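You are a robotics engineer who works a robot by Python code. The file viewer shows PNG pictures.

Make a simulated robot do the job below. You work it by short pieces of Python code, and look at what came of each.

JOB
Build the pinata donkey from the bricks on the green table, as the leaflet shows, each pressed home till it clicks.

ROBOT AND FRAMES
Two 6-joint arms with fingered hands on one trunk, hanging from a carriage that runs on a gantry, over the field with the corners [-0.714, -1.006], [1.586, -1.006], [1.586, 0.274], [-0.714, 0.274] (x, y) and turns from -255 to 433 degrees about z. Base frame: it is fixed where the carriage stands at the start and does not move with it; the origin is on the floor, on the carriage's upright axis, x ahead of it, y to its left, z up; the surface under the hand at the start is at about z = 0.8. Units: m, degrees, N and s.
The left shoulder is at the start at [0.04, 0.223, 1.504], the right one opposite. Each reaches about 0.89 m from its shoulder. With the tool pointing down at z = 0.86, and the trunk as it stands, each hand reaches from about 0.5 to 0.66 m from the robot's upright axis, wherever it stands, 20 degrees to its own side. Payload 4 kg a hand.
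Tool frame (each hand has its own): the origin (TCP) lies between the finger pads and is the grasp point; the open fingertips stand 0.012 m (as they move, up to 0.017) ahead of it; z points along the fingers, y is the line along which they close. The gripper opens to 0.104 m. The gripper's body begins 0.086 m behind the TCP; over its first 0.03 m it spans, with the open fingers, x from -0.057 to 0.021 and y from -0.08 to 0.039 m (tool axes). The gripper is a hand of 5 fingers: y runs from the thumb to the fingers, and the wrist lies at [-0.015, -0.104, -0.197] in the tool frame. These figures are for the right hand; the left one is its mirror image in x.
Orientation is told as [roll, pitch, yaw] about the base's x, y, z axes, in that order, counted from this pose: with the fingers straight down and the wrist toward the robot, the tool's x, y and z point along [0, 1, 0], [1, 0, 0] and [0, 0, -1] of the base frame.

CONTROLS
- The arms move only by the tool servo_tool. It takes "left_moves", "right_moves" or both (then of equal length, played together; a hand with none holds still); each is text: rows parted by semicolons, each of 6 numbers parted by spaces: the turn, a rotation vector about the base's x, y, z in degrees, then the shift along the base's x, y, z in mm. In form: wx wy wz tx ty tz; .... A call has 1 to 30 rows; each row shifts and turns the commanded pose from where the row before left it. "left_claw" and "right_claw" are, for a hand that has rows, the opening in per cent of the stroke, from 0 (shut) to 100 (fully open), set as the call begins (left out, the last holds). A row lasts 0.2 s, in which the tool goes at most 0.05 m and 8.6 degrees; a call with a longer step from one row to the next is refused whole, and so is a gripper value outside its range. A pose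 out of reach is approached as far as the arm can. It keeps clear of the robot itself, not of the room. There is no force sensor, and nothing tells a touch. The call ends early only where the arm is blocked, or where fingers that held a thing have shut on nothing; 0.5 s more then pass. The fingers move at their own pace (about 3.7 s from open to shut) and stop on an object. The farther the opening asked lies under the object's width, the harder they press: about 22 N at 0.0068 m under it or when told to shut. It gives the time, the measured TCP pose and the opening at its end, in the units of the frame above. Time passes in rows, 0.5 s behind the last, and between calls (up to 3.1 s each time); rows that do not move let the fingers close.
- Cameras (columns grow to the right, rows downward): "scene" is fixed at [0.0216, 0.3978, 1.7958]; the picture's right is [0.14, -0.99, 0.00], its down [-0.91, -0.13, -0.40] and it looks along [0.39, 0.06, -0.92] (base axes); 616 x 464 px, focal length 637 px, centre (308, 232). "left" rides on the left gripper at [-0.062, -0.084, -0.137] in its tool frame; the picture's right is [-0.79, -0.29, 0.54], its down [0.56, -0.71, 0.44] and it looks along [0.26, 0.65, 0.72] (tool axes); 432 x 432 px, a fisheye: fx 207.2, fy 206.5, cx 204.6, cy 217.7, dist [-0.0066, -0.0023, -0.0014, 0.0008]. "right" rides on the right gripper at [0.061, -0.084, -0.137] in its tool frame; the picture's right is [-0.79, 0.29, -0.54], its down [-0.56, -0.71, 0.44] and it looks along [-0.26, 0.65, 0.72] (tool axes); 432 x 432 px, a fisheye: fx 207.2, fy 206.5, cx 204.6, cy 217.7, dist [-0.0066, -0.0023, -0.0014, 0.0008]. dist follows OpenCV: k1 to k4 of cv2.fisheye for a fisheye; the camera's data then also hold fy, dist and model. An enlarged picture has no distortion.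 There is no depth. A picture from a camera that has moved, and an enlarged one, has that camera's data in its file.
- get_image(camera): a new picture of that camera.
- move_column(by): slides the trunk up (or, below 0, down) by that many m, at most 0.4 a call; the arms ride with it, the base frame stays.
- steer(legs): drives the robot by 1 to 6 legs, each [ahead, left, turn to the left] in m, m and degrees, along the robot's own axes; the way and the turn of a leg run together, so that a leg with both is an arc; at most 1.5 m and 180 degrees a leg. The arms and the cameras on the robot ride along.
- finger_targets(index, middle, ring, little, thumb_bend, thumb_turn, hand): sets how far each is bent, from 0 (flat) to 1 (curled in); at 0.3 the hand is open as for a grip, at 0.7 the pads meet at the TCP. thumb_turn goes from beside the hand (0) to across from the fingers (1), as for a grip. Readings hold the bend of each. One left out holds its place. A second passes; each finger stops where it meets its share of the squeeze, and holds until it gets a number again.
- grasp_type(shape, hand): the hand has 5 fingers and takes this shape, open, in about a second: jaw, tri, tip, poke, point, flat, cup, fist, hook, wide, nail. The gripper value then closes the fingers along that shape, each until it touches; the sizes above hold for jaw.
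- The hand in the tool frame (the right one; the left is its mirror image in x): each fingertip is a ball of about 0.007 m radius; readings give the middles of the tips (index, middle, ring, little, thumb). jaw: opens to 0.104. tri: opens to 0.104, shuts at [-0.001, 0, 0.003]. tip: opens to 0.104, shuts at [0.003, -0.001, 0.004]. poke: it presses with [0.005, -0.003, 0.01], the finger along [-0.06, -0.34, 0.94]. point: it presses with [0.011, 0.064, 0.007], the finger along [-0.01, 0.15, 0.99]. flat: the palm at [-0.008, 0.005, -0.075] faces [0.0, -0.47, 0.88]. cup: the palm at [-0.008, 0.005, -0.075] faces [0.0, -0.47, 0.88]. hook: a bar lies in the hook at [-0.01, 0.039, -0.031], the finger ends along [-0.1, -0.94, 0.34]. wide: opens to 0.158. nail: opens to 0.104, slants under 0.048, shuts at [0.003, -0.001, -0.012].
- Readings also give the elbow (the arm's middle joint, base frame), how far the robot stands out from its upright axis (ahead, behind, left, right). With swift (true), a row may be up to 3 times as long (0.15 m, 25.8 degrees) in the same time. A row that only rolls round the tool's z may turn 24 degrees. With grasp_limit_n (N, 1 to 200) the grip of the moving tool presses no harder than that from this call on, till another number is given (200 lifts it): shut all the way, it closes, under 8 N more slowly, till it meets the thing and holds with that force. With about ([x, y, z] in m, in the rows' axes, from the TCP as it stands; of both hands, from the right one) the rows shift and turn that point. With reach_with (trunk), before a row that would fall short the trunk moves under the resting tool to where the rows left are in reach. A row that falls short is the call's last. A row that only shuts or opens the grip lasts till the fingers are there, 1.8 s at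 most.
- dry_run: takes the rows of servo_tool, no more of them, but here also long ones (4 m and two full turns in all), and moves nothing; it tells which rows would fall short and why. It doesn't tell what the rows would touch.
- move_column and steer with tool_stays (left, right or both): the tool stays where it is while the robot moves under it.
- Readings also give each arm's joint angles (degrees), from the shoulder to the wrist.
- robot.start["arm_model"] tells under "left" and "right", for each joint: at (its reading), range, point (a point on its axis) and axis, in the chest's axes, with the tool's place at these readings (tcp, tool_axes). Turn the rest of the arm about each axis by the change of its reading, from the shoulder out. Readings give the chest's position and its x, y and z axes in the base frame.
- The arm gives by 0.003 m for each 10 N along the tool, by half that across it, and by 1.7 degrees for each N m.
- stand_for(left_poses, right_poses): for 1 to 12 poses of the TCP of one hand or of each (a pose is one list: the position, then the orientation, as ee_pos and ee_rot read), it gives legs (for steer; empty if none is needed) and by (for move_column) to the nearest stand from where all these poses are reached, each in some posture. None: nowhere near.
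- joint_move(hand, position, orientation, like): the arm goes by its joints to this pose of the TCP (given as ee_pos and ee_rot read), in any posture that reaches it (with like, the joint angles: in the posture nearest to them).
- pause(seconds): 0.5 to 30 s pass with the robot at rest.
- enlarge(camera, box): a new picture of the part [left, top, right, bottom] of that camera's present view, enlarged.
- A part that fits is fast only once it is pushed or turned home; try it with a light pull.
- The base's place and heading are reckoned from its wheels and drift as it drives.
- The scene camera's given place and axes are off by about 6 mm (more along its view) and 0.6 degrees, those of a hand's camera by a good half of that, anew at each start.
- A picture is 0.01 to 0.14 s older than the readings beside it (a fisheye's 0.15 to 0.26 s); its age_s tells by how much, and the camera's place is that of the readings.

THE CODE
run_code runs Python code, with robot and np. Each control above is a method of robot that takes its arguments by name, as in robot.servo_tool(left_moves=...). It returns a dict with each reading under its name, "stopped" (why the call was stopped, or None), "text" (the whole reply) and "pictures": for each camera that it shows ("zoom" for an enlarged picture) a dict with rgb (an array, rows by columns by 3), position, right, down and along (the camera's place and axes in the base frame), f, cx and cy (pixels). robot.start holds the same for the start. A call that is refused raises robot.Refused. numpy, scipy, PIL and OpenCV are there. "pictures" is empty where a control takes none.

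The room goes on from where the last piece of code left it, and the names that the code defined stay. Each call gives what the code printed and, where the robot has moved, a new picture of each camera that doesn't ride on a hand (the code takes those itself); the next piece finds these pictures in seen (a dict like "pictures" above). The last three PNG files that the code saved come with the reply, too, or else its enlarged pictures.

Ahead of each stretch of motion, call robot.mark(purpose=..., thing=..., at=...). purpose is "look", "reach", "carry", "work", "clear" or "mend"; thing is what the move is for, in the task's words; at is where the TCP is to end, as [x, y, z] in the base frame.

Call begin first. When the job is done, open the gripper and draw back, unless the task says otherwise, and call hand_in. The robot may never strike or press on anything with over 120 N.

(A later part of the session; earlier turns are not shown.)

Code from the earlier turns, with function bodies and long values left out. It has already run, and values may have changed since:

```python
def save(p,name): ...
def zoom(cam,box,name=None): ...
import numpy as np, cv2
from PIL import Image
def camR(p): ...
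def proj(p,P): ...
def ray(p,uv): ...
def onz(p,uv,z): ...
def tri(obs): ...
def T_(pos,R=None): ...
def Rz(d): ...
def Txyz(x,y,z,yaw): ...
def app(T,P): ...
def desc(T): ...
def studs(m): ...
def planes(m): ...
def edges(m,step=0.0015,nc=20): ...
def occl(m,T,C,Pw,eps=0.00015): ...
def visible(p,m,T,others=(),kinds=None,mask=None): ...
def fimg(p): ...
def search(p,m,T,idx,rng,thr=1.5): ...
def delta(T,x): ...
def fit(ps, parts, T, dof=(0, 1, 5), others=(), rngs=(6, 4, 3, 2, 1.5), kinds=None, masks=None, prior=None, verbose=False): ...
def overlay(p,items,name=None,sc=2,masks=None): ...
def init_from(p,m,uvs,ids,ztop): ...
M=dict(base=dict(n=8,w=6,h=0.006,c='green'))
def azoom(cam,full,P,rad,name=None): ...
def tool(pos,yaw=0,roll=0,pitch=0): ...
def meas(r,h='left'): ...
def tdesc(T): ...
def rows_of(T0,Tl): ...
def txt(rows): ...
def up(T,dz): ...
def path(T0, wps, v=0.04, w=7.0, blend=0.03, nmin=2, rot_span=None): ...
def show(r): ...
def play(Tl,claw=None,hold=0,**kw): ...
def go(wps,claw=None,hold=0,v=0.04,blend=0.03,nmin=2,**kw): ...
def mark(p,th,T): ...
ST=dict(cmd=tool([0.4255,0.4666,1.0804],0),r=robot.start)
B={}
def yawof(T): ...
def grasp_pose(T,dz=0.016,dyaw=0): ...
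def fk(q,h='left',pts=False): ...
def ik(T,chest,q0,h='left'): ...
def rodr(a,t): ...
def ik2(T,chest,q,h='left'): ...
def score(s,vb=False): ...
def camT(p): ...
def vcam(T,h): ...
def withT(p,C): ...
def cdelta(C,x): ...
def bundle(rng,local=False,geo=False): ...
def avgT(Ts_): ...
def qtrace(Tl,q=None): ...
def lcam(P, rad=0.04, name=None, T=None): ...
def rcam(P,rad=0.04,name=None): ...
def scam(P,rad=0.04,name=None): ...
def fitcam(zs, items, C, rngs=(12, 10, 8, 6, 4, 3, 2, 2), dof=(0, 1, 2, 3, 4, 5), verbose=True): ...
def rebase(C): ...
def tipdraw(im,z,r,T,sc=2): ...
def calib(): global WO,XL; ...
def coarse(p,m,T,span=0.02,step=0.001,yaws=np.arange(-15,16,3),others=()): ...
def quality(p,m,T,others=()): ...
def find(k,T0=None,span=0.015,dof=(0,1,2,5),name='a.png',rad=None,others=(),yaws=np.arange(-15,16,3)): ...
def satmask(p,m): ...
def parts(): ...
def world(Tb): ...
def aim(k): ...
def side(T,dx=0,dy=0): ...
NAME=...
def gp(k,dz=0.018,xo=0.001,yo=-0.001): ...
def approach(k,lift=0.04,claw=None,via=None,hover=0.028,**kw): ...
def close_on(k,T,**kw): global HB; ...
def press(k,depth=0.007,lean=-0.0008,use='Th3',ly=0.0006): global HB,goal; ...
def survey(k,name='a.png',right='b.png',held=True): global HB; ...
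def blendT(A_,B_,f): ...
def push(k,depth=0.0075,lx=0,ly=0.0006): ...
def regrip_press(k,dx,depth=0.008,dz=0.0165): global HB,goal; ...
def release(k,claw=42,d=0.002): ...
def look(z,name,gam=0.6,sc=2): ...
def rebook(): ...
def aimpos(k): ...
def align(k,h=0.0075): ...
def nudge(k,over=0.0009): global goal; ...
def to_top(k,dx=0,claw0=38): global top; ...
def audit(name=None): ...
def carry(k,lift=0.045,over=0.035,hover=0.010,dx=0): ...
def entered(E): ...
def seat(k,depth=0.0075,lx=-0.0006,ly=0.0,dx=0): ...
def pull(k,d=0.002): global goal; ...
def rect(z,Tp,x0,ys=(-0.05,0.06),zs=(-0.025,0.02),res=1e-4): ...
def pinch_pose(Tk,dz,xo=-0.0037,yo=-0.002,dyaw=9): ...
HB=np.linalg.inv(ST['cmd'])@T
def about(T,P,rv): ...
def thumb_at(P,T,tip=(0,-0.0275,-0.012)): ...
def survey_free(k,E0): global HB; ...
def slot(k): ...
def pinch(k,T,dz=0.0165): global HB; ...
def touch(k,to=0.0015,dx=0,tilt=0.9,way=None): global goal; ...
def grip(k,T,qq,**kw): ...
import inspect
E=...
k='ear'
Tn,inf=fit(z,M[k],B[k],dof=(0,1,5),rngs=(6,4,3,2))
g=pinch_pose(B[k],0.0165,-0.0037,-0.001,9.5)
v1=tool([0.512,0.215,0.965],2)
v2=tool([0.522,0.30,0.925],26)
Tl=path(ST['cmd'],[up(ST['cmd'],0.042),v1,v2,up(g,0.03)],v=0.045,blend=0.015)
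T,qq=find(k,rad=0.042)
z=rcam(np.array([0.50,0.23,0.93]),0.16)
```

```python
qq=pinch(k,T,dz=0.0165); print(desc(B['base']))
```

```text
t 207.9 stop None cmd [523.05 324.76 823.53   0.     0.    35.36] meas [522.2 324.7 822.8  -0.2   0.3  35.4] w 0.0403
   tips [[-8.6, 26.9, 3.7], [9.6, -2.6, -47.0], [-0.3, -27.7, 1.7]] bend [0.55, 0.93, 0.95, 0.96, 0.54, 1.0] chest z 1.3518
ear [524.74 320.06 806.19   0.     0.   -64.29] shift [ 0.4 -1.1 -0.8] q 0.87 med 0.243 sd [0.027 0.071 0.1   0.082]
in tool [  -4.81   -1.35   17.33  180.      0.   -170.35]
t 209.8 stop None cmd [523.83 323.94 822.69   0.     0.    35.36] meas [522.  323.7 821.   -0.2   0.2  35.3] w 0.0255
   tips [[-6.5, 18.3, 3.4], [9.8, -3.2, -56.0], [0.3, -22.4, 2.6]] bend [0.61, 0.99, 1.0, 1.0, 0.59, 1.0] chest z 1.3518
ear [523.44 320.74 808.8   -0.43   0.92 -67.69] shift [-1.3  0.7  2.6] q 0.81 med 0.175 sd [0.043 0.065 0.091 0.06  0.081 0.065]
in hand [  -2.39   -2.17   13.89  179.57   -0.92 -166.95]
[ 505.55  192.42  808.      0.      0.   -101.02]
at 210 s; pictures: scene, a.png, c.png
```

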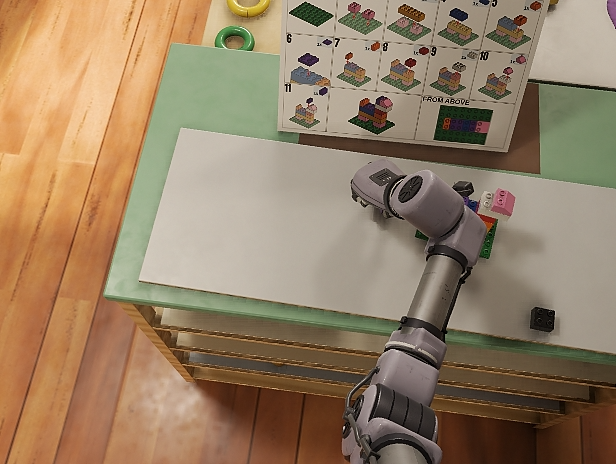

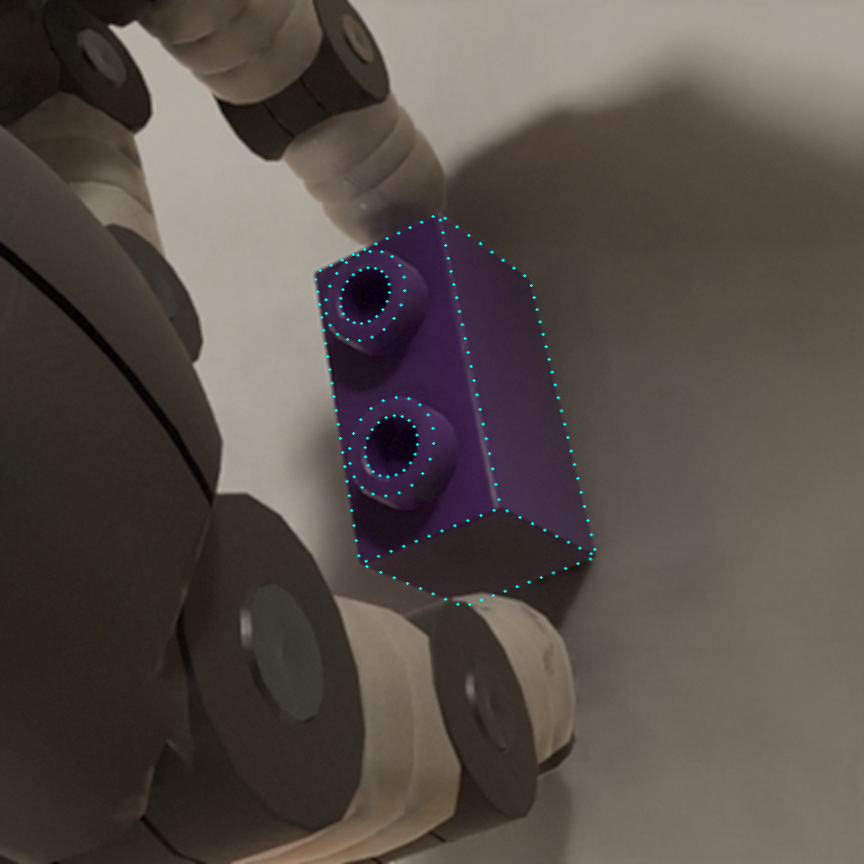

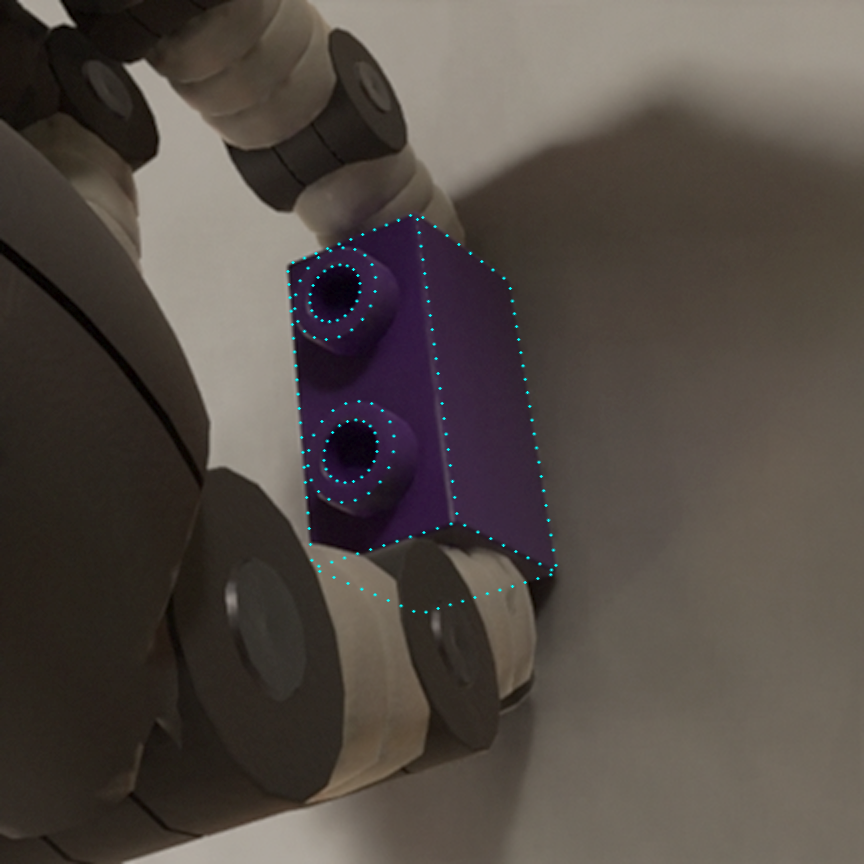

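```python
goal=B['base']@slot(k)@np.linalg.inv(HB); mark('carry',NAME[k],goal)
a=blendT(ST['cmd'],goal,0.3); a[:3,3]=ST['cmd'][:3,3]+[0,-0.005,0.105]
Tl=path(ST['cmd'],[up(ST['cmd'],0.025),a,side(up(goal,0.021),-0.035),side(up(goal,0.012),-0.008)],v=0.035,blend=0.02)+[side(up(goal,0.009),-0.004)]
d=robot.dry_run(left_moves=txt(rows_of(ST['cmd'],Tl+[up(goal,-0.012)])))['text']; print(d[:60]); assert d.startswith('every row')
for T_i in Tl: print(desc(T_i@HB), desc(np.linalg.inv(B['base']@slot(k))@T_i@HB)[:3])
ok=all((T_i@HB)[2,3]>0.910 for T_i in Tl if T_i[1,3]<0.29)
print(ok)
if ok:
    play(Tl); E=survey(k)
```

```text
every row is in reach
left fingertips at the last pose, as n
[523.44 320.74 815.49  -0.43   0.92 -67.69] [-153.37   -7.09  -94.79]
[523.4  320.38 835.54  -0.43   0.9  -68.4 ] [-153.02   -7.05  -74.74]
[523.21 318.56 868.92  -0.41   0.79 -72.08] [-151.19   -6.89  -41.36]
[522.8  315.03 902.02  -0.37   0.66 -76.49] [-147.65   -6.62   -8.26]
[519.35 289.37 917.83  -0.3    0.46 -83.15] [-121.8    -5.1     7.55]
[515.01 257.15 922.9   -0.2    0.28 -89.83] [-89.35  -3.2   12.62]
[510.67 224.94 927.9   -0.09   0.11 -96.51] [-56.9   -1.29  17.62]
[ 506.58  197.63  928.67   -0.01    0.01 -100.72] [-29.32  -0.09  18.39]
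[ 503.6   181.88  924.04    0.      0.   -101.02] [-13.29  -0.    13.76]
[ 502.59  176.69  922.28    0.      0.   -101.02] [-8.  0. 12.]
[ 501.83  172.77  919.28    0.      0.   -101.02] [-4. -0.  9.]
True
t 212.4 stop None cmd [503.85 175.47 933.13  -0.99  -0.21   2.02] meas [503.  174.  932.7  -1.   -0.4   1.8] w 0.0257
   tips [[-6.5, 18.3, 3.4], [10.3, -1.9, -57.1], [0.3, -22.1, 2.9]] bend [0.61, 1.0, 1.0, 1.0, 0.59, 1.0] chest z 1.3518
L base [ 503.68  190.58  807.55   -0.56   -0.26 -100.75] 0.34 R base [ 505.17  191.88  808.27   -0.25   -0.14 -100.99] 0.292 
hand [  -4.12   -3.36   12.55  179.09    0.44 -169.49] 
err L [-3.31 -0.92 11.32 -0.22 -1.25  2.41] 0.254 163 
err L+R [-3.7  -0.48 10.73  0.05 -1.14  2.24] 0.337
at 212 s; pictures: scene, a.png, b.png
```

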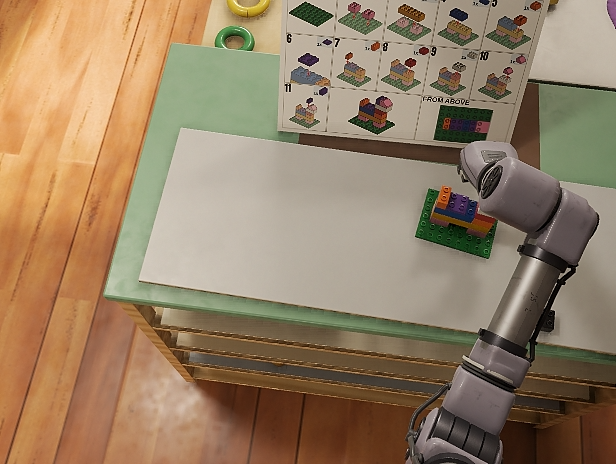

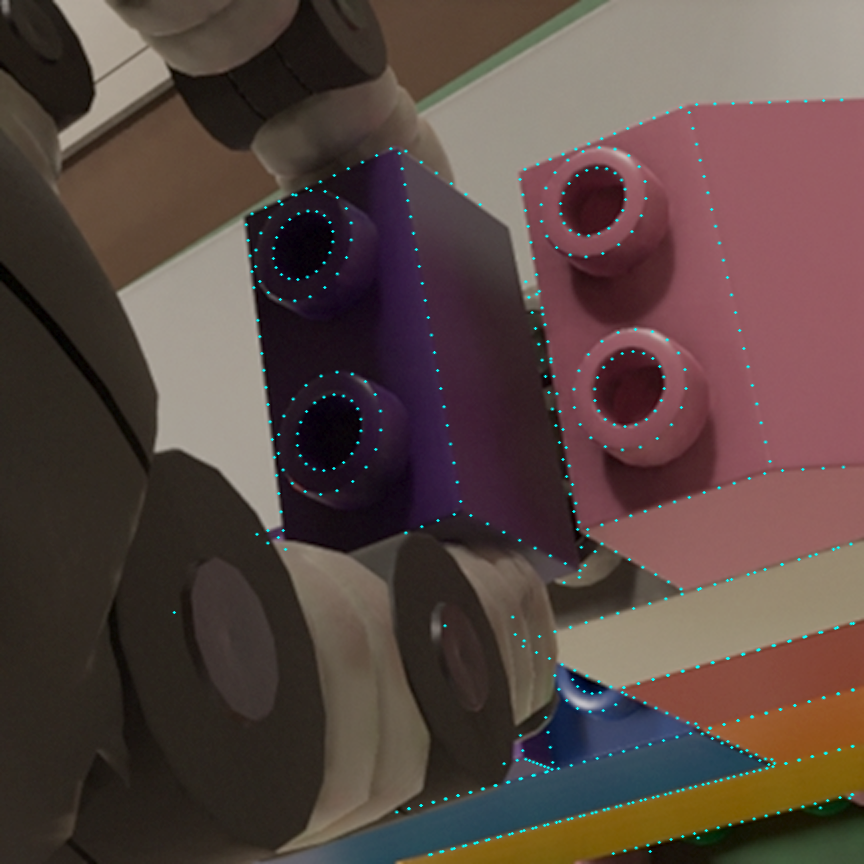

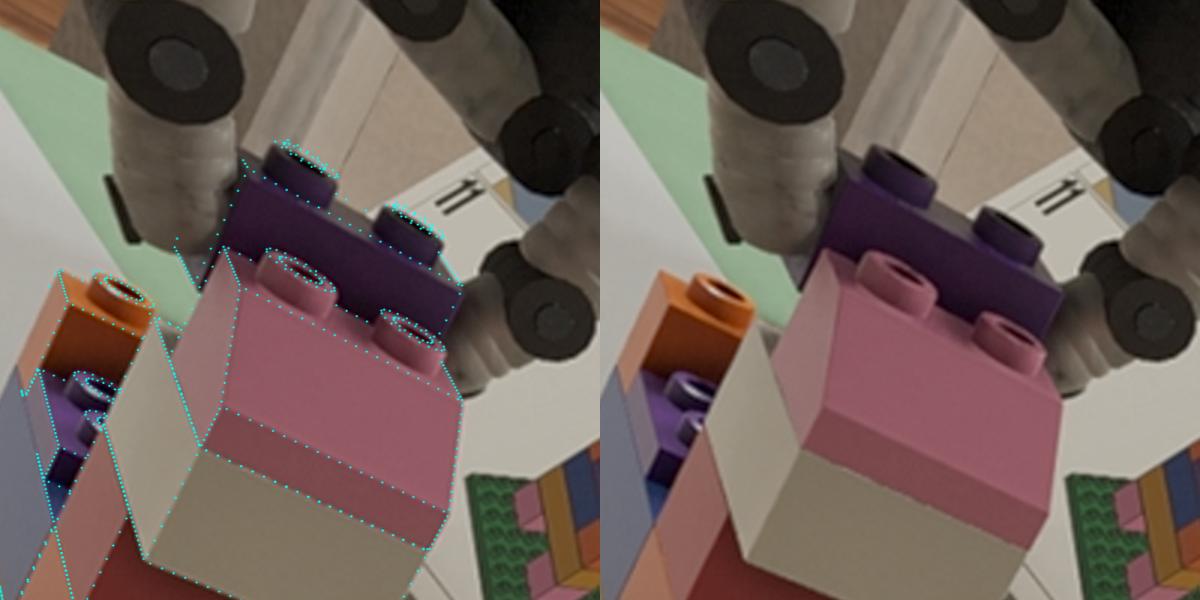

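```python
E=touch(k,way=[(-0.0018,0.0095),(-0.0002,0.008),(0.0004,0.0065),(0.0004,0.0052),(0,0.0042),(0,0.003),(0,0.0018)])
print(entered(E))
```

```text
t 214.1 stop None cmd [503.65 171.34 924.31   0.1   -0.43  -0.24] meas [503.5 171.2 926.8   0.   -0.3  -0.3] w 0.0257
   tips [[-6.5, 18.3, 3.4], [10.3, -1.9, -57.1], [0.3, -22.1, 2.9]] bend [0.61, 1.0, 1.0, 1.0, 0.59, 1.0] chest z 1.3518
L base [ 505.54  190.97  805.28   -0.35   -0.01 -101.01] 0.298 R base [ 504.91  191.24  808.25   -0.28   -0.16 -101.  ] 0.284 
hand [  -4.33   -3.94   11.63  178.8     0.61 -169.77] 
err L [ 1.13 -2.31  5.75 -0.61 -0.82  0.58] 0.246 153 
err L+R [ 0.6  -1.85  5.07 -0.45 -0.43  0.53] 0.339
False
at 214 s; pictures: scene, a.png, b.png
```

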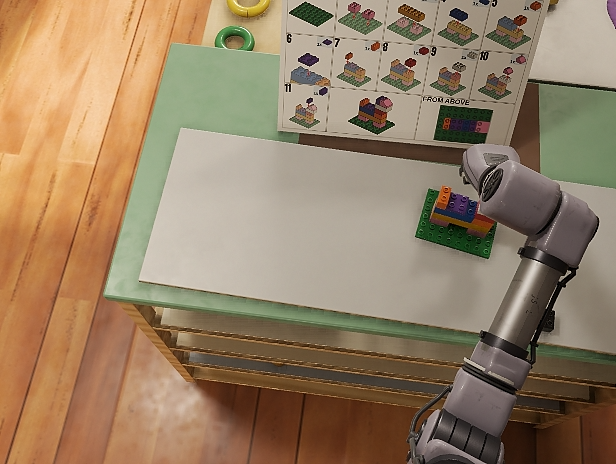

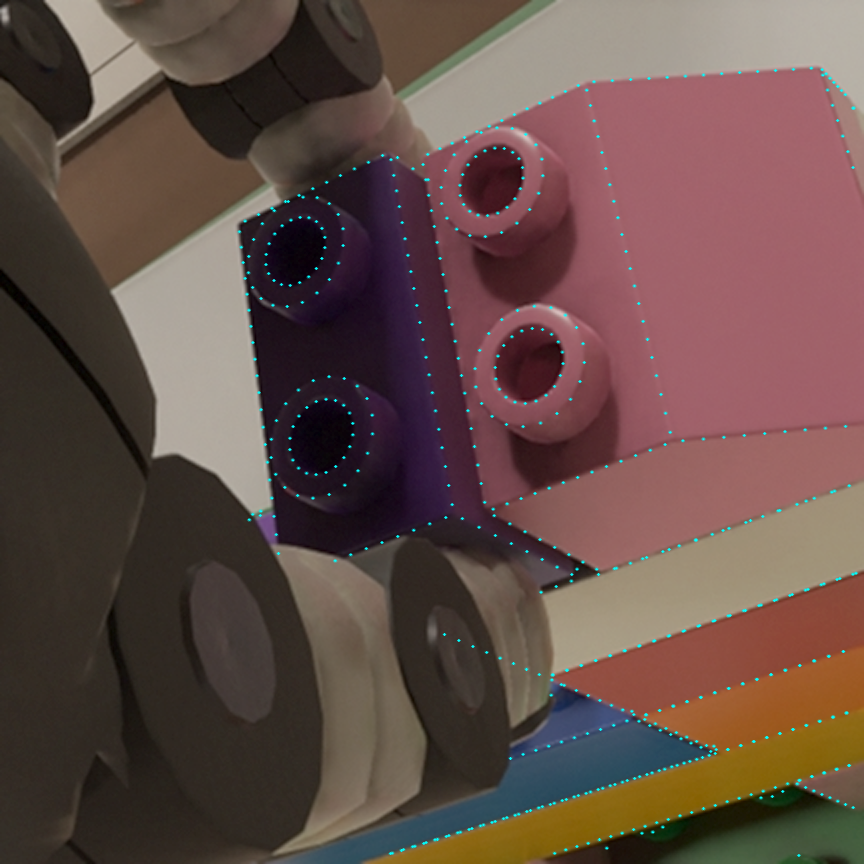

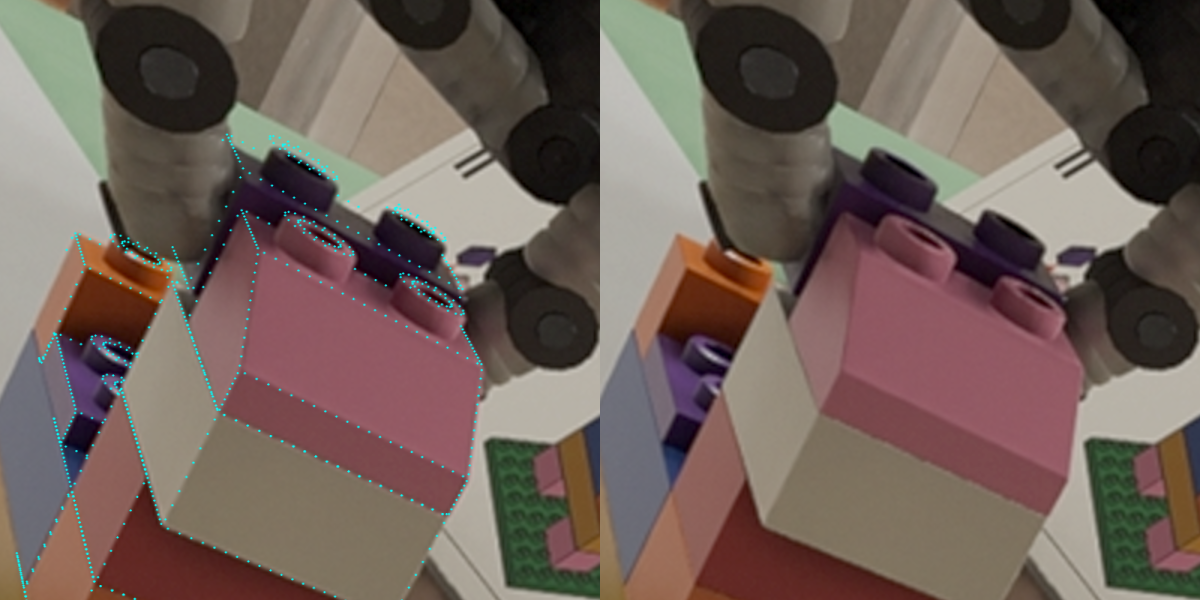

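```python
def refit(k,E0):
    global HB
    Tb=ST['Tb']; oth=world(Tb)[1:]; m=M[k]; zs=[ST['z1'],ST['z3']]
    # local reference: the slope and the white brick as seen in both cameras
    Ts,i1=fit(zs,M['slope'],Tb@slot('slope'),dof=(0,1,2),rngs=(3,2,1.5),masks=satmask,others=oth[:-1]+[(m,Tb@slot(k)@E0)])
    print('slope',desc(np.linalg.inv(Tb@slot('slope'))@Ts),i1['med'])
    Th,ih=fit(zs,m,Tb@slot(k)@E0,dof=range(6),rngs=(5,4,3,2,1.5),masks=satmask,others=oth)
    E=np.linalg.inv(Tb@slot(k))@Th; print('refit',desc(E),ih['med'],ih['n'])
    HB=np.linalg.inv(ST['cmd'])@Th; ST['E']=E; print('hand',desc(HB))
    z3=ST['z3']; c=proj(z3,Th[:3,3]+[0,0,0.003])[0].astype(int).clip(100,332)
    a=overlay(z3,world(Tb)+[(m,Th)],sc=4,masks=satmask)[4*c[1]-400:4*c[1]+400,4*c[0]-400:4*c[0]+400]
    Image.fromarray(a).save('b.png'); overlay(ST['z1'],world(Tb)+[(m,Th)],'a.png',masks=satmask)
    return E
E=refit(k,T_([-0.0001,-0.0011,0.0041]))
```

```text
slope [ 0.01  0.04 -0.01 -0.    0.   -0.  ] 0.37
refit [-0.29 -0.84  3.77  0.16 -0.09  0.33] 0.301 299
hand [  -3.64   -2.81   12.94  179.41    0.28 -169.57]
at 214 s; pictures: b.png, a.png
```

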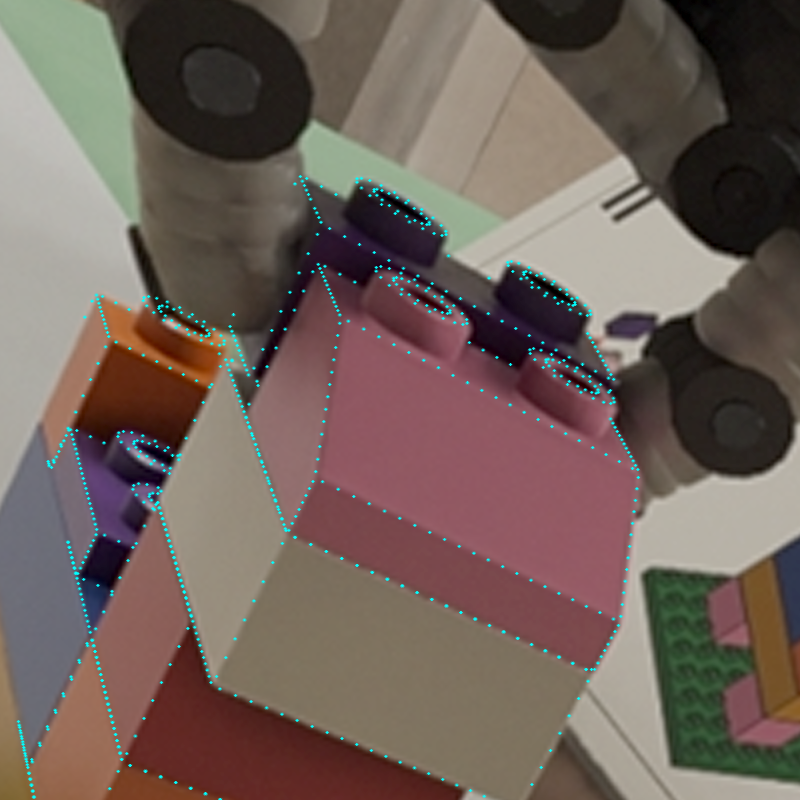

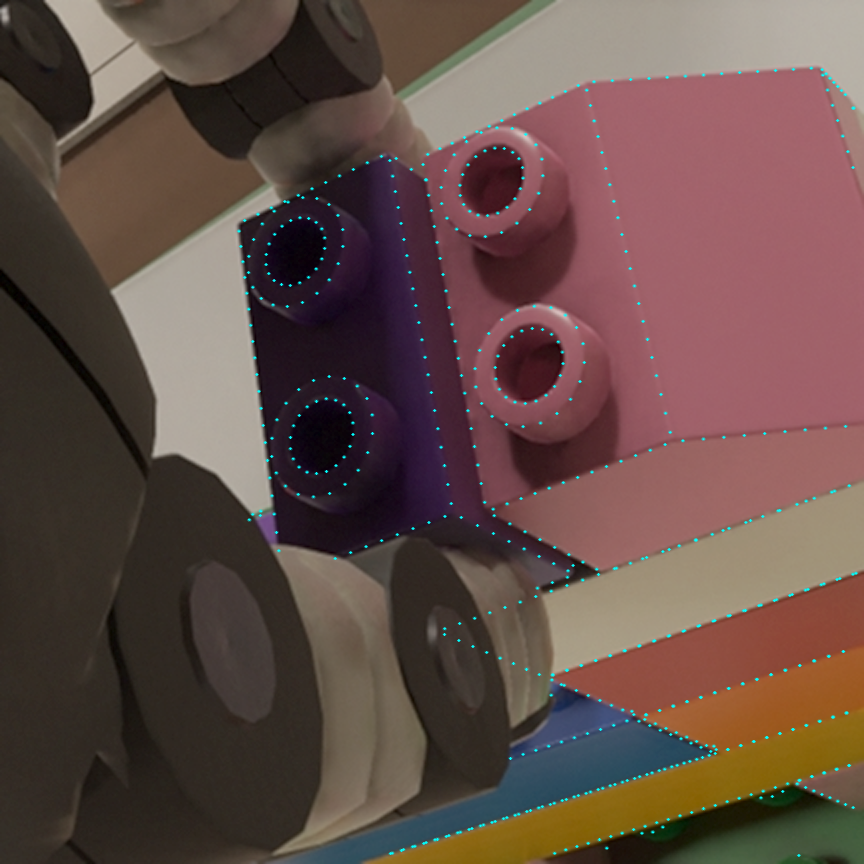

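```python
goal=up(goal,0.0004)
E=nudge(k)
E=refit(k,T_([-0.0001,-0.0003,0.0033])); print(entered(E))
```

```text
t 215.3 stop None cmd [504.42 170.9  924.31   0.1   -0.43  -0.24] meas [504.  170.7 926.6   0.   -0.3  -0.3] w 0.0254
   tips [[-6.5, 18.3, 3.4], [10.3, -1.9, -57.1], [1.1, -22.5, 3.1]] bend [0.62, 1.0, 1.0, 1.0, 0.58, 1.0] chest z 1.3518
L base [ 505.62  191.31  806.54   -0.22   -0.01 -101.05] 0.29 R base [ 505.16  191.81  808.19   -0.25   -0.15 -100.99] 0.298 
hand [  -3.3    -2.83   13.08  179.47    0.92 -168.57] 
err L [-0.1   0.23  2.27  0.08 -0.62 -0.65] 0.183 151 
err L+R [ 0.01  0.17  2.39  0.09 -0.73 -0.64] 0.284
slope [ 0.03  0.02  0.03  0.    0.   -0.  ] 0.418
refit [ 0.01  0.16  2.4   0.08 -0.72 -0.64] 0.272 290
hand [  -3.3    -2.83   13.07  179.46    0.91 -168.57]
True
at 215 s; pictures: scene, b.png, a.png
```

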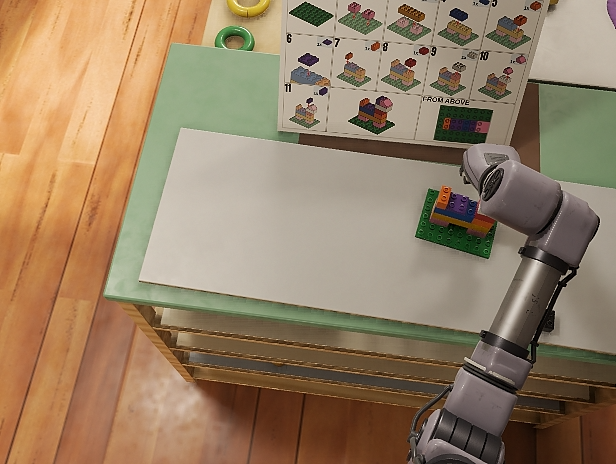

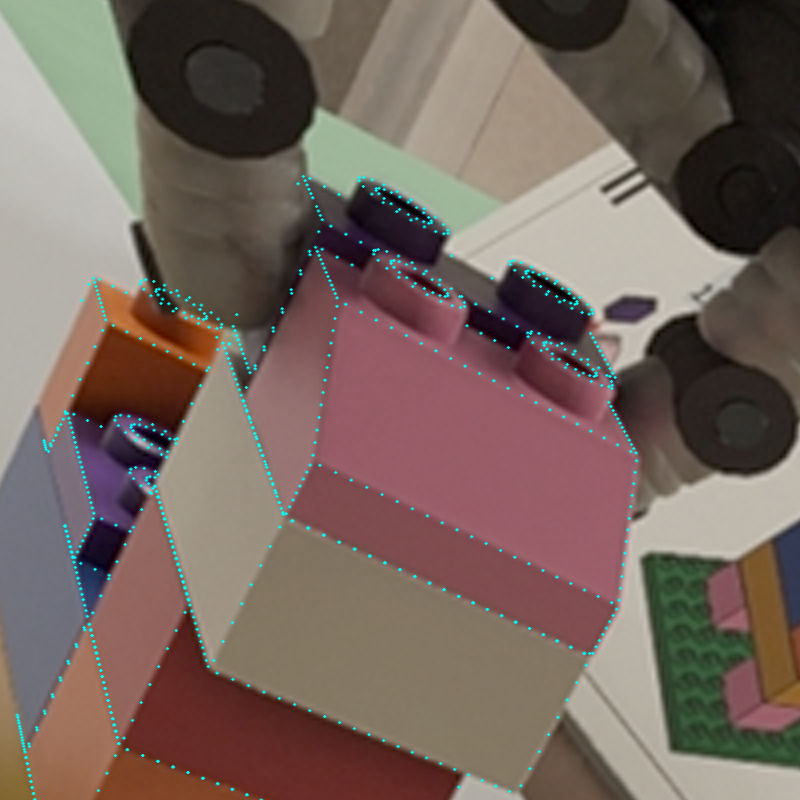

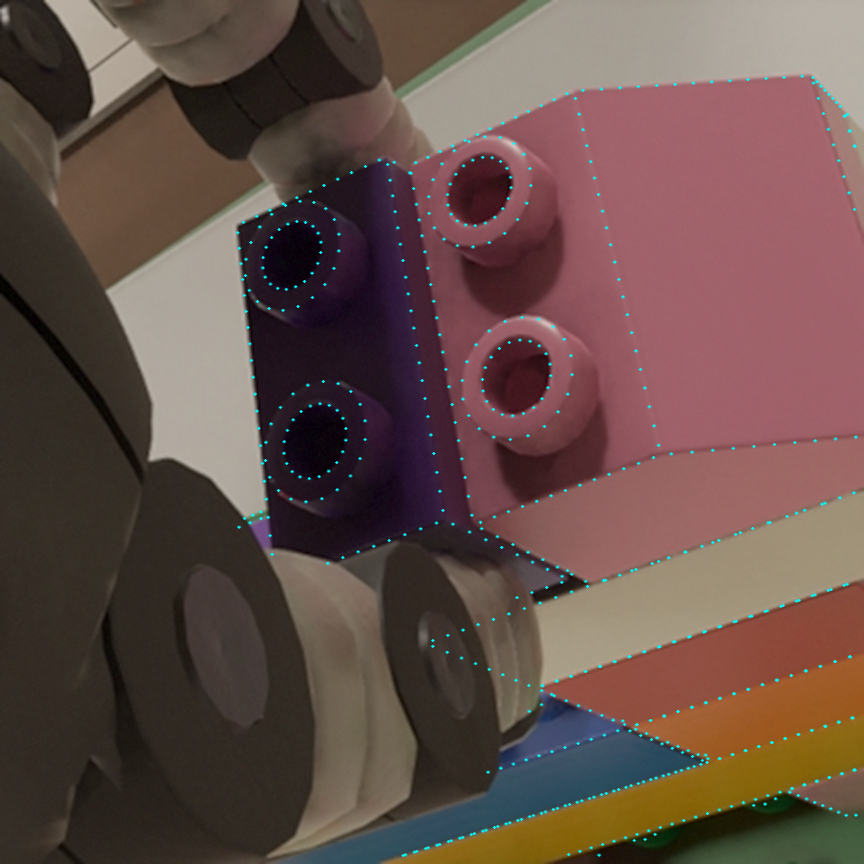

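```python
E=push(k,depth=0.0056,lx=-0.0003,ly=0.0)
E=refit(k,T_([0,0,0.0003]))
P=app(ST['Tb']@slot(k),np.array([[0.006,-0.008,0.008]]))[0]
z=lcam(P,0.022); Image.fromarray(overlay(z,[])).save('c.png')
```

```text
t 216.1 stop None cmd [504.48 171.19 917.31   0.1   -0.43  -0.24] meas [503.7 171.  923.3   0.   -0.4  -0.3] w 0.0256
   tips [[-7.3, 17.3, 3.5], [10.3, -1.9, -57.1], [1.1, -22.5, 3.1]] bend [0.62, 1.0, 1.0, 1.0, 0.58, 1.0] chest z 1.352
L base [ 505.33  191.77  802.5    -0.37   -0.02 -101.06] 0.305 R base [ 504.91  191.23  808.32   -0.26   -0.15 -101.01] 0.281 
hand [  -5.24   -6.43    8.74  176.99    0.96 -169.86] 
err L [ 3.28 -3.69  4.53 -2.98 -1.01  1.25] 0.244 146 
err L+R [ 2.71 -2.94  3.71 -2.24 -0.77  0.67] 0.39
slope [-0.03  0.06 -0.05  0.    0.   -0.  ] 0.389
refit [-0.02  0.12 -0.36 -0.38 -0.23 -0.34] 0.319 267
hand [  -3.14   -2.96   12.86  178.85    0.44 -168.84]
at 216 s; pictures: scene, b.png, a.png, c.png
```

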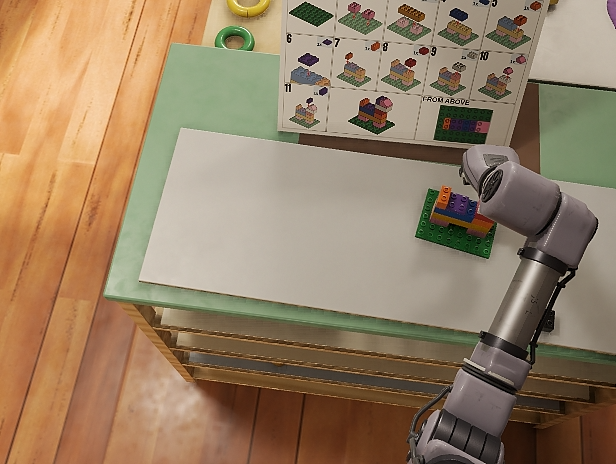

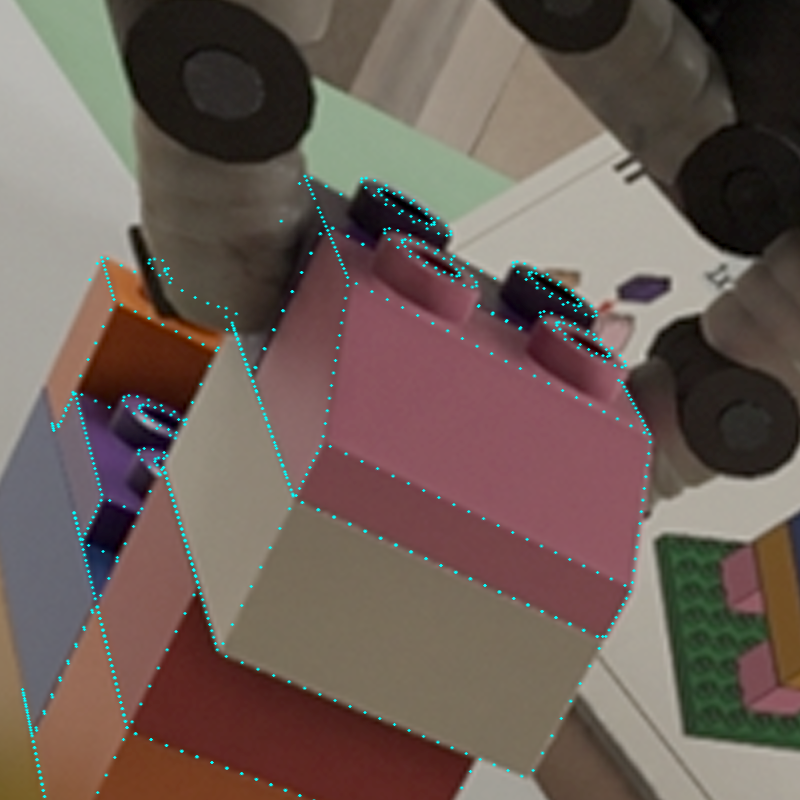

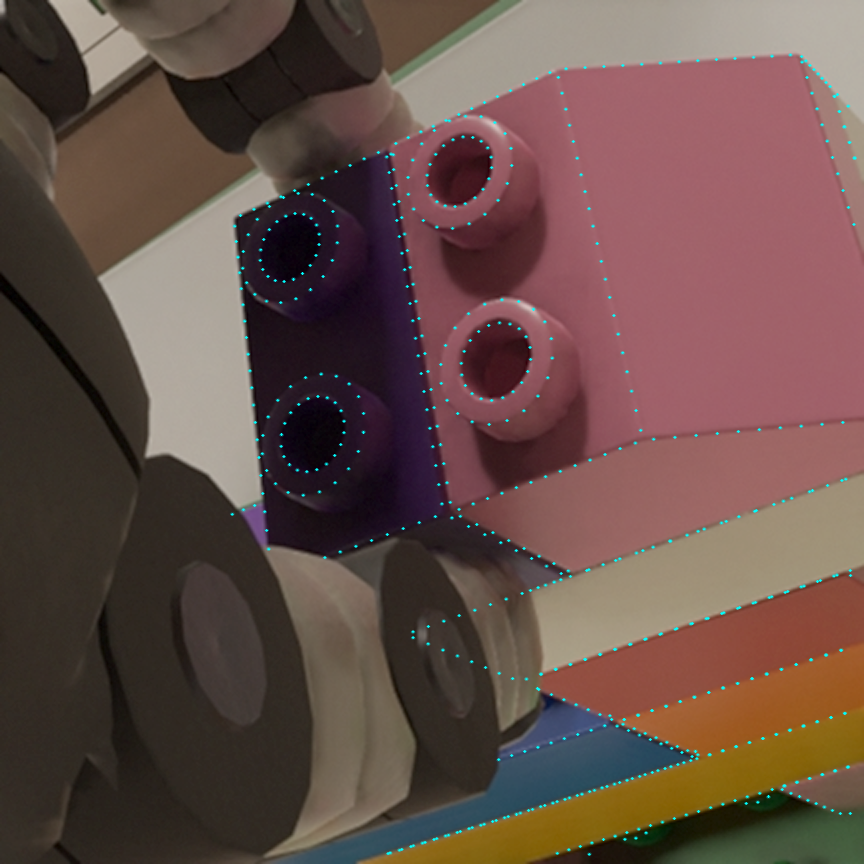

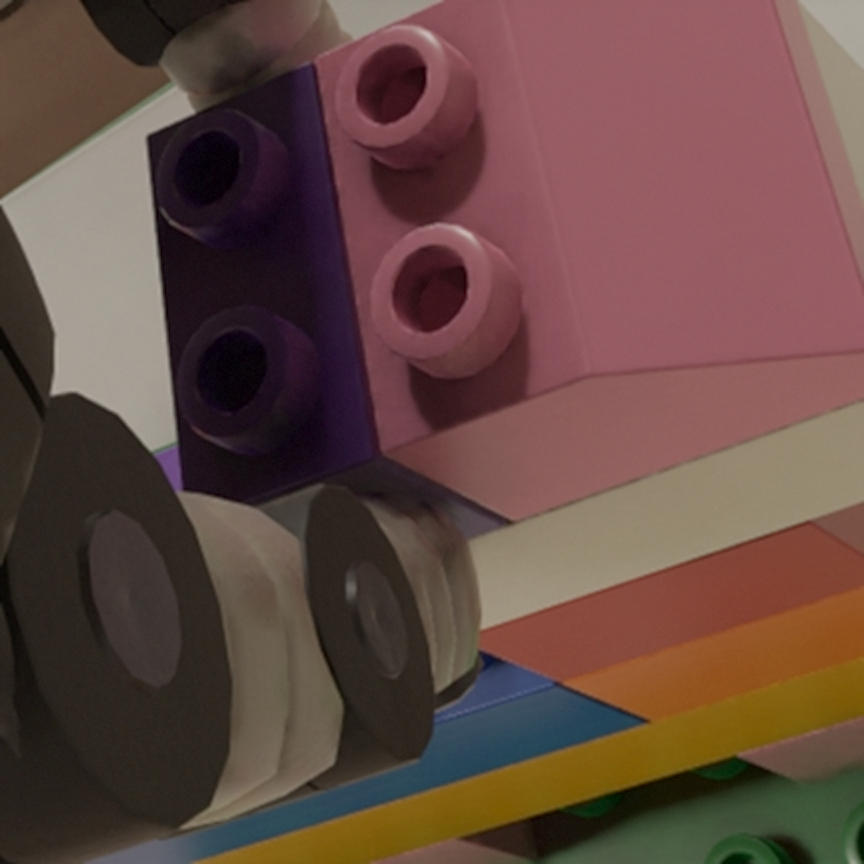

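```python
E=pull(k,d=0.0016)
E=refit(k,T_([0,0,0.0003]))
if abs(E[2,3])<0.0007:
    E=release(k,claw=42,d=0.0008); E=refit(k,T_([0,0,0.0])) if False else E
    rebook()
P=app(ST['Tb']@slot(k),np.array([[0.014,-0.016,0.0]]))[0]
z=lcam(P,0.016); Image.fromarray(overlay(z,[])).save('c.png')
```

```text
t 216.8 stop None cmd [504.77 171.14 924.81   0.1   -0.43  -0.24] meas [502.7 171.4 923.8   0.   -0.1  -0.3] w 0.0252
   tips [[-7.2, 17.9, 3.6], [10.3, -1.9, -57.1], [0.4, -22.4, 2.4]] bend [0.62, 1.0, 1.0, 1.0, 0.58, 1.0] chest z 1.3516
L base [ 506.08  191.52  809.28   -0.12   -0.05 -101.25] 0.339 R base [ 504.68  192.07  808.42   -0.21   -0.19 -101.18] 0.278 
hand [  -5.14   -6.35    9.52  177.2     0.69 -169.83] 
err L [ 2.37 -2.64  3.41 -2.22 -0.28  0.82] 0.326 143 
err L+R [ 2.56 -2.82  3.65 -2.27 -0.46  0.84] 0.335
slope [-0.04  0.03 -0.02 -0.    0.   -0.  ] 0.389
refit [ 0.01  0.07 -0.27 -0.28 -0.27 -0.42] 0.271 274
hand [  -3.19   -3.07   13.47  179.2     0.51 -168.57]
t 218.2 stop None cmd [504.77 171.14 923.71   0.1   -0.43  -0.24] meas [504.4 171.4 922.8  -0.   -0.2  -0.3] w 0.0431
   tips [[-7.1, 29.6, 4.4], [10.7, -3.9, -50.1], [-0.2, -31.1, 2.4]] bend [0.53, 0.95, 0.98, 0.99, 0.55, 1.0] chest z 1.3518
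L base [ 506.21  191.26  809.1    -0.18   -0.03 -100.68] 0.312 R base [ 505.55  192.16  808.23   -0.19   -0.15 -100.72] 0.283 
hand [  -3.19   -3.07   13.47  179.2     0.51 -168.57] 
err L [-0.04  0.17 -0.34 -0.07 -0.17 -0.5 ] 0.247 169 
err L+R [ 0.04  0.14 -0.25 -0.01 -0.25 -0.6 ] 0.29
rebook [-0.6666  0.8953 -1.0996]
at 218 s; pictures: scene, a.png, b.png, c.png
```

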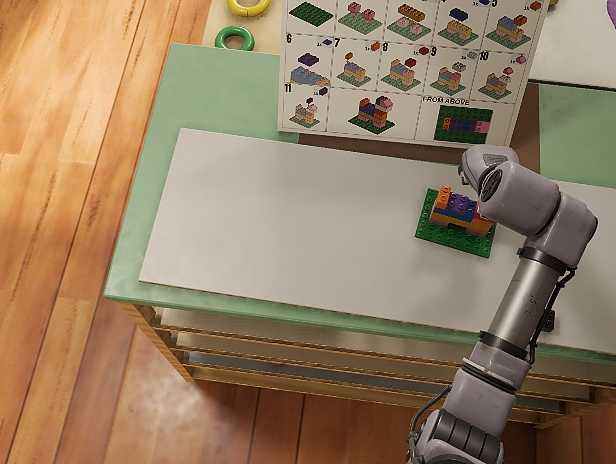

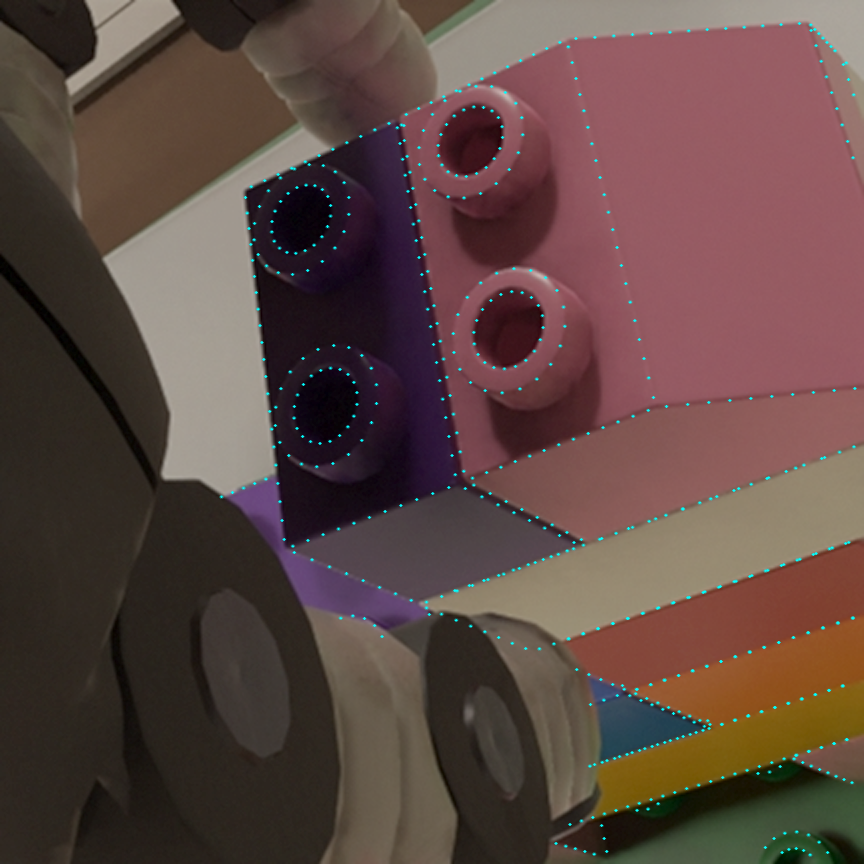

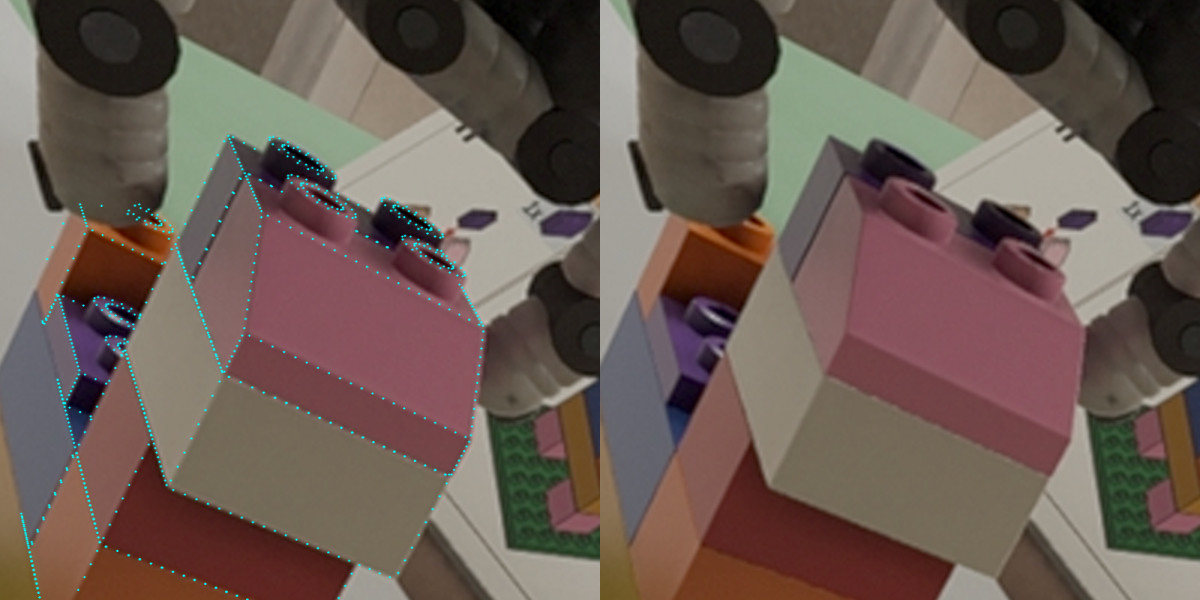

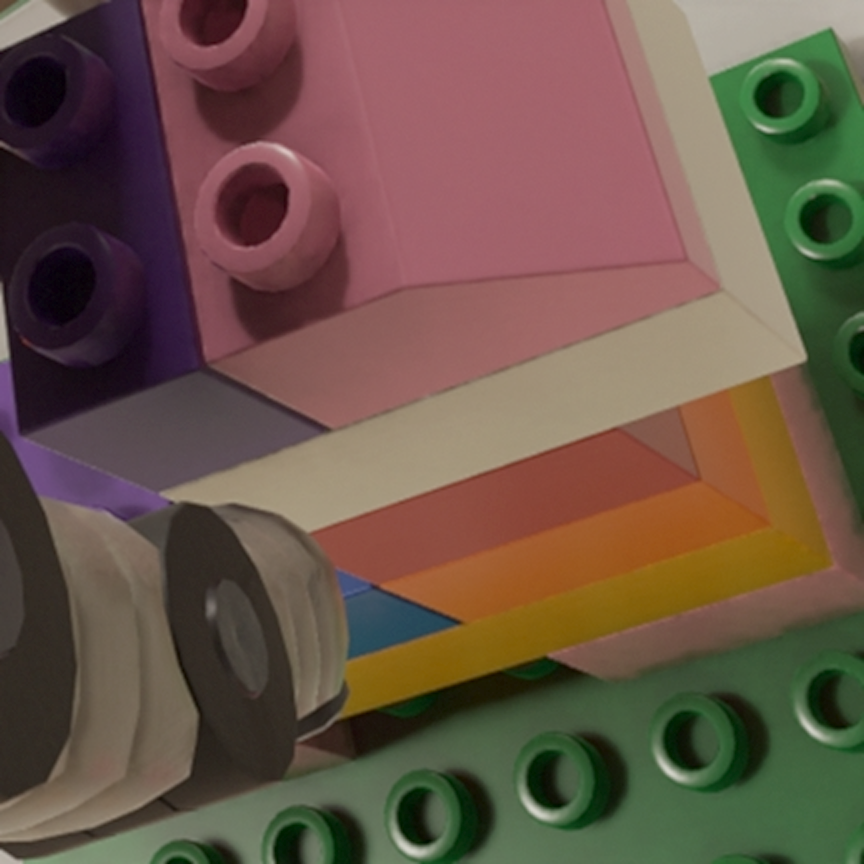

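```python
end=tool([0.46,0.37,1.02],-15); mark('clear','pinata donkey',end)
Tl=path(ST['cmd'],[up(ST['cmd'],0.055),end],v=0.04,blend=0.02)
d=robot.dry_run(left_moves=txt(rows_of(ST['cmd'],Tl)))['text']; print(d[:40]); assert d.startswith('every row')
qtrace(Tl)
play(Tl,claw=80)
zz=audit('a.png')
z=scam(B['base'][:3,3]+[0,-0.008,0.055],0.085); Image.fromarray(overlay(z,[])).save('b.png')
z=rcam(B['base'][:3,3]+[0,-0.008,0.055],0.085); Image.fromarray(overlay(z,[])).save('c.png')
z=scam(B['black'][:3,3]+[0,0,0.01],0.04); Tn,inf=fit(z,M['black'],B['black'],dof=(0,1,5),rngs=(6,4,3,2)); print('black',desc(B['black']),desc(Tn))
```

```text
every row is in reach
left fingertips at
   [504. 172. 930.   0.  -0.  -0.] [ 19.  -4.  90. -16. -74.  19.] 0.0
   [504. 172. 951.   0.  -0.  -0.] [ 20.  -4.  93. -16. -78.  18.] 0.0
   [501. 187. 979.   0.  -0.  -1.] [ 21.  -1.  98. -13. -83.  16.] 0.0
   [493. 220. 988.   0.  -0.  -4.] [ 19.   5. 103.  -5. -86.  15.] 0.0
   [486. 253. 995.   0.  -0.  -6.] [ 16.  12. 108.   3. -87.  15.] 0.0
   [ 479.  287. 1002.    0.   -0.   -9.] [ 12.  21. 112.  12. -87.  17.] 0.0
   [ 471.  320. 1009.    0.   -0.  -11.] [  8.  32. 115.  22. -84.  20.] 0.1
   [ 465.  348. 1015.    0.   -0.  -13.] [  3.  42. 117.  31. -78.  24.] 0.0
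   [ 461.  364. 1019.    0.   -0.  -15.] [ -1.  50. 118.  36. -73.  27.] 0.1
   [ 460.  370. 1020.    0.    0.  -15.] [ -3.  53. 118.  38. -71.  28.] 0.0
t 220.7 stop None cmd [ 460.  370. 1020.    0.    0.  -15.] meas [ 460.2  369.7 1021.6   -0.2    0.   -15.3] w 0.084
   tips [[-9.2, 47.2, 4.7], [10.0, -4.0, -47.0], [0.7, -49.3, 2.7]] bend [0.39, 0.93, 0.95, 0.97, 0.38, 0.99] chest z 1.3518
base [ 505.7   193.28  808.47    0.      0.   -100.72] 0.193 1191
base [ 506.22  193.19  807.55    0.      0.   -100.71] 0.247 1432
   pinkA [-0.05 -0.05  0.09 -0.51  0.24  0.21] 170 [0.026 0.017 0.054 0.071 0.076 0.051]
   pinkB [-0.15 -0.11  0.32 -0.56  0.11  0.43] 163 [0.05  0.078 0.087 0.236 0.156 0.141]
   yellow [ 0.    0.01  0.36 -0.25 -0.12  0.02] 384 [0.02  0.018 0.036 0.04  0.043 0.022]
   blue [-0.02  0.32 -0.01  0.21 -0.13 -0.04] 363 [0.061 0.035 0.125 0.105 0.105 0.059]
   orange [ 0.27  0.02  0.02 -0.89 -2.19  0.01] 145 [0.042 0.074 0.042 0.204 0.168 0.086]
   plate [-0.12  0.2  -0.09 -0.61  0.17  0.13] 374 [0.037 0.045 0.064 0.23  0.156 0.115]
   tail [-0.13  0.27 -0.2  -0.61  0.11 -0.08] 289 [0.058 0.034 0.072 0.109 0.172 0.105]
   red [-0.13  0.25  0.29  0.06 -0.25 -0.02] 142 [0.02  0.013 0.02  0.048 0.109 0.033]
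   white [-0.18  0.27  0.24 -0.43 -0.05  0.18] 189 [0.029 0.021 0.033 0.075 0.134 0.045]
   slope [-0.02  0.44  0.24 -0.34 -0.7  -0.09] 466 [0.03  0.024 0.025 0.067 0.081 0.058]
   ear [-0.17  0.58  0.06  0.1  -0.24 -0.35] 330 [0.052 0.029 0.044 0.09  0.133 0.09 ]
black [349.04  54.5  808.     0.     0.   -95.52] [349.82  54.49 808.     0.     0.   -95.29]
at 221 s; pictures: scene, a.png, b.png, c.png
```

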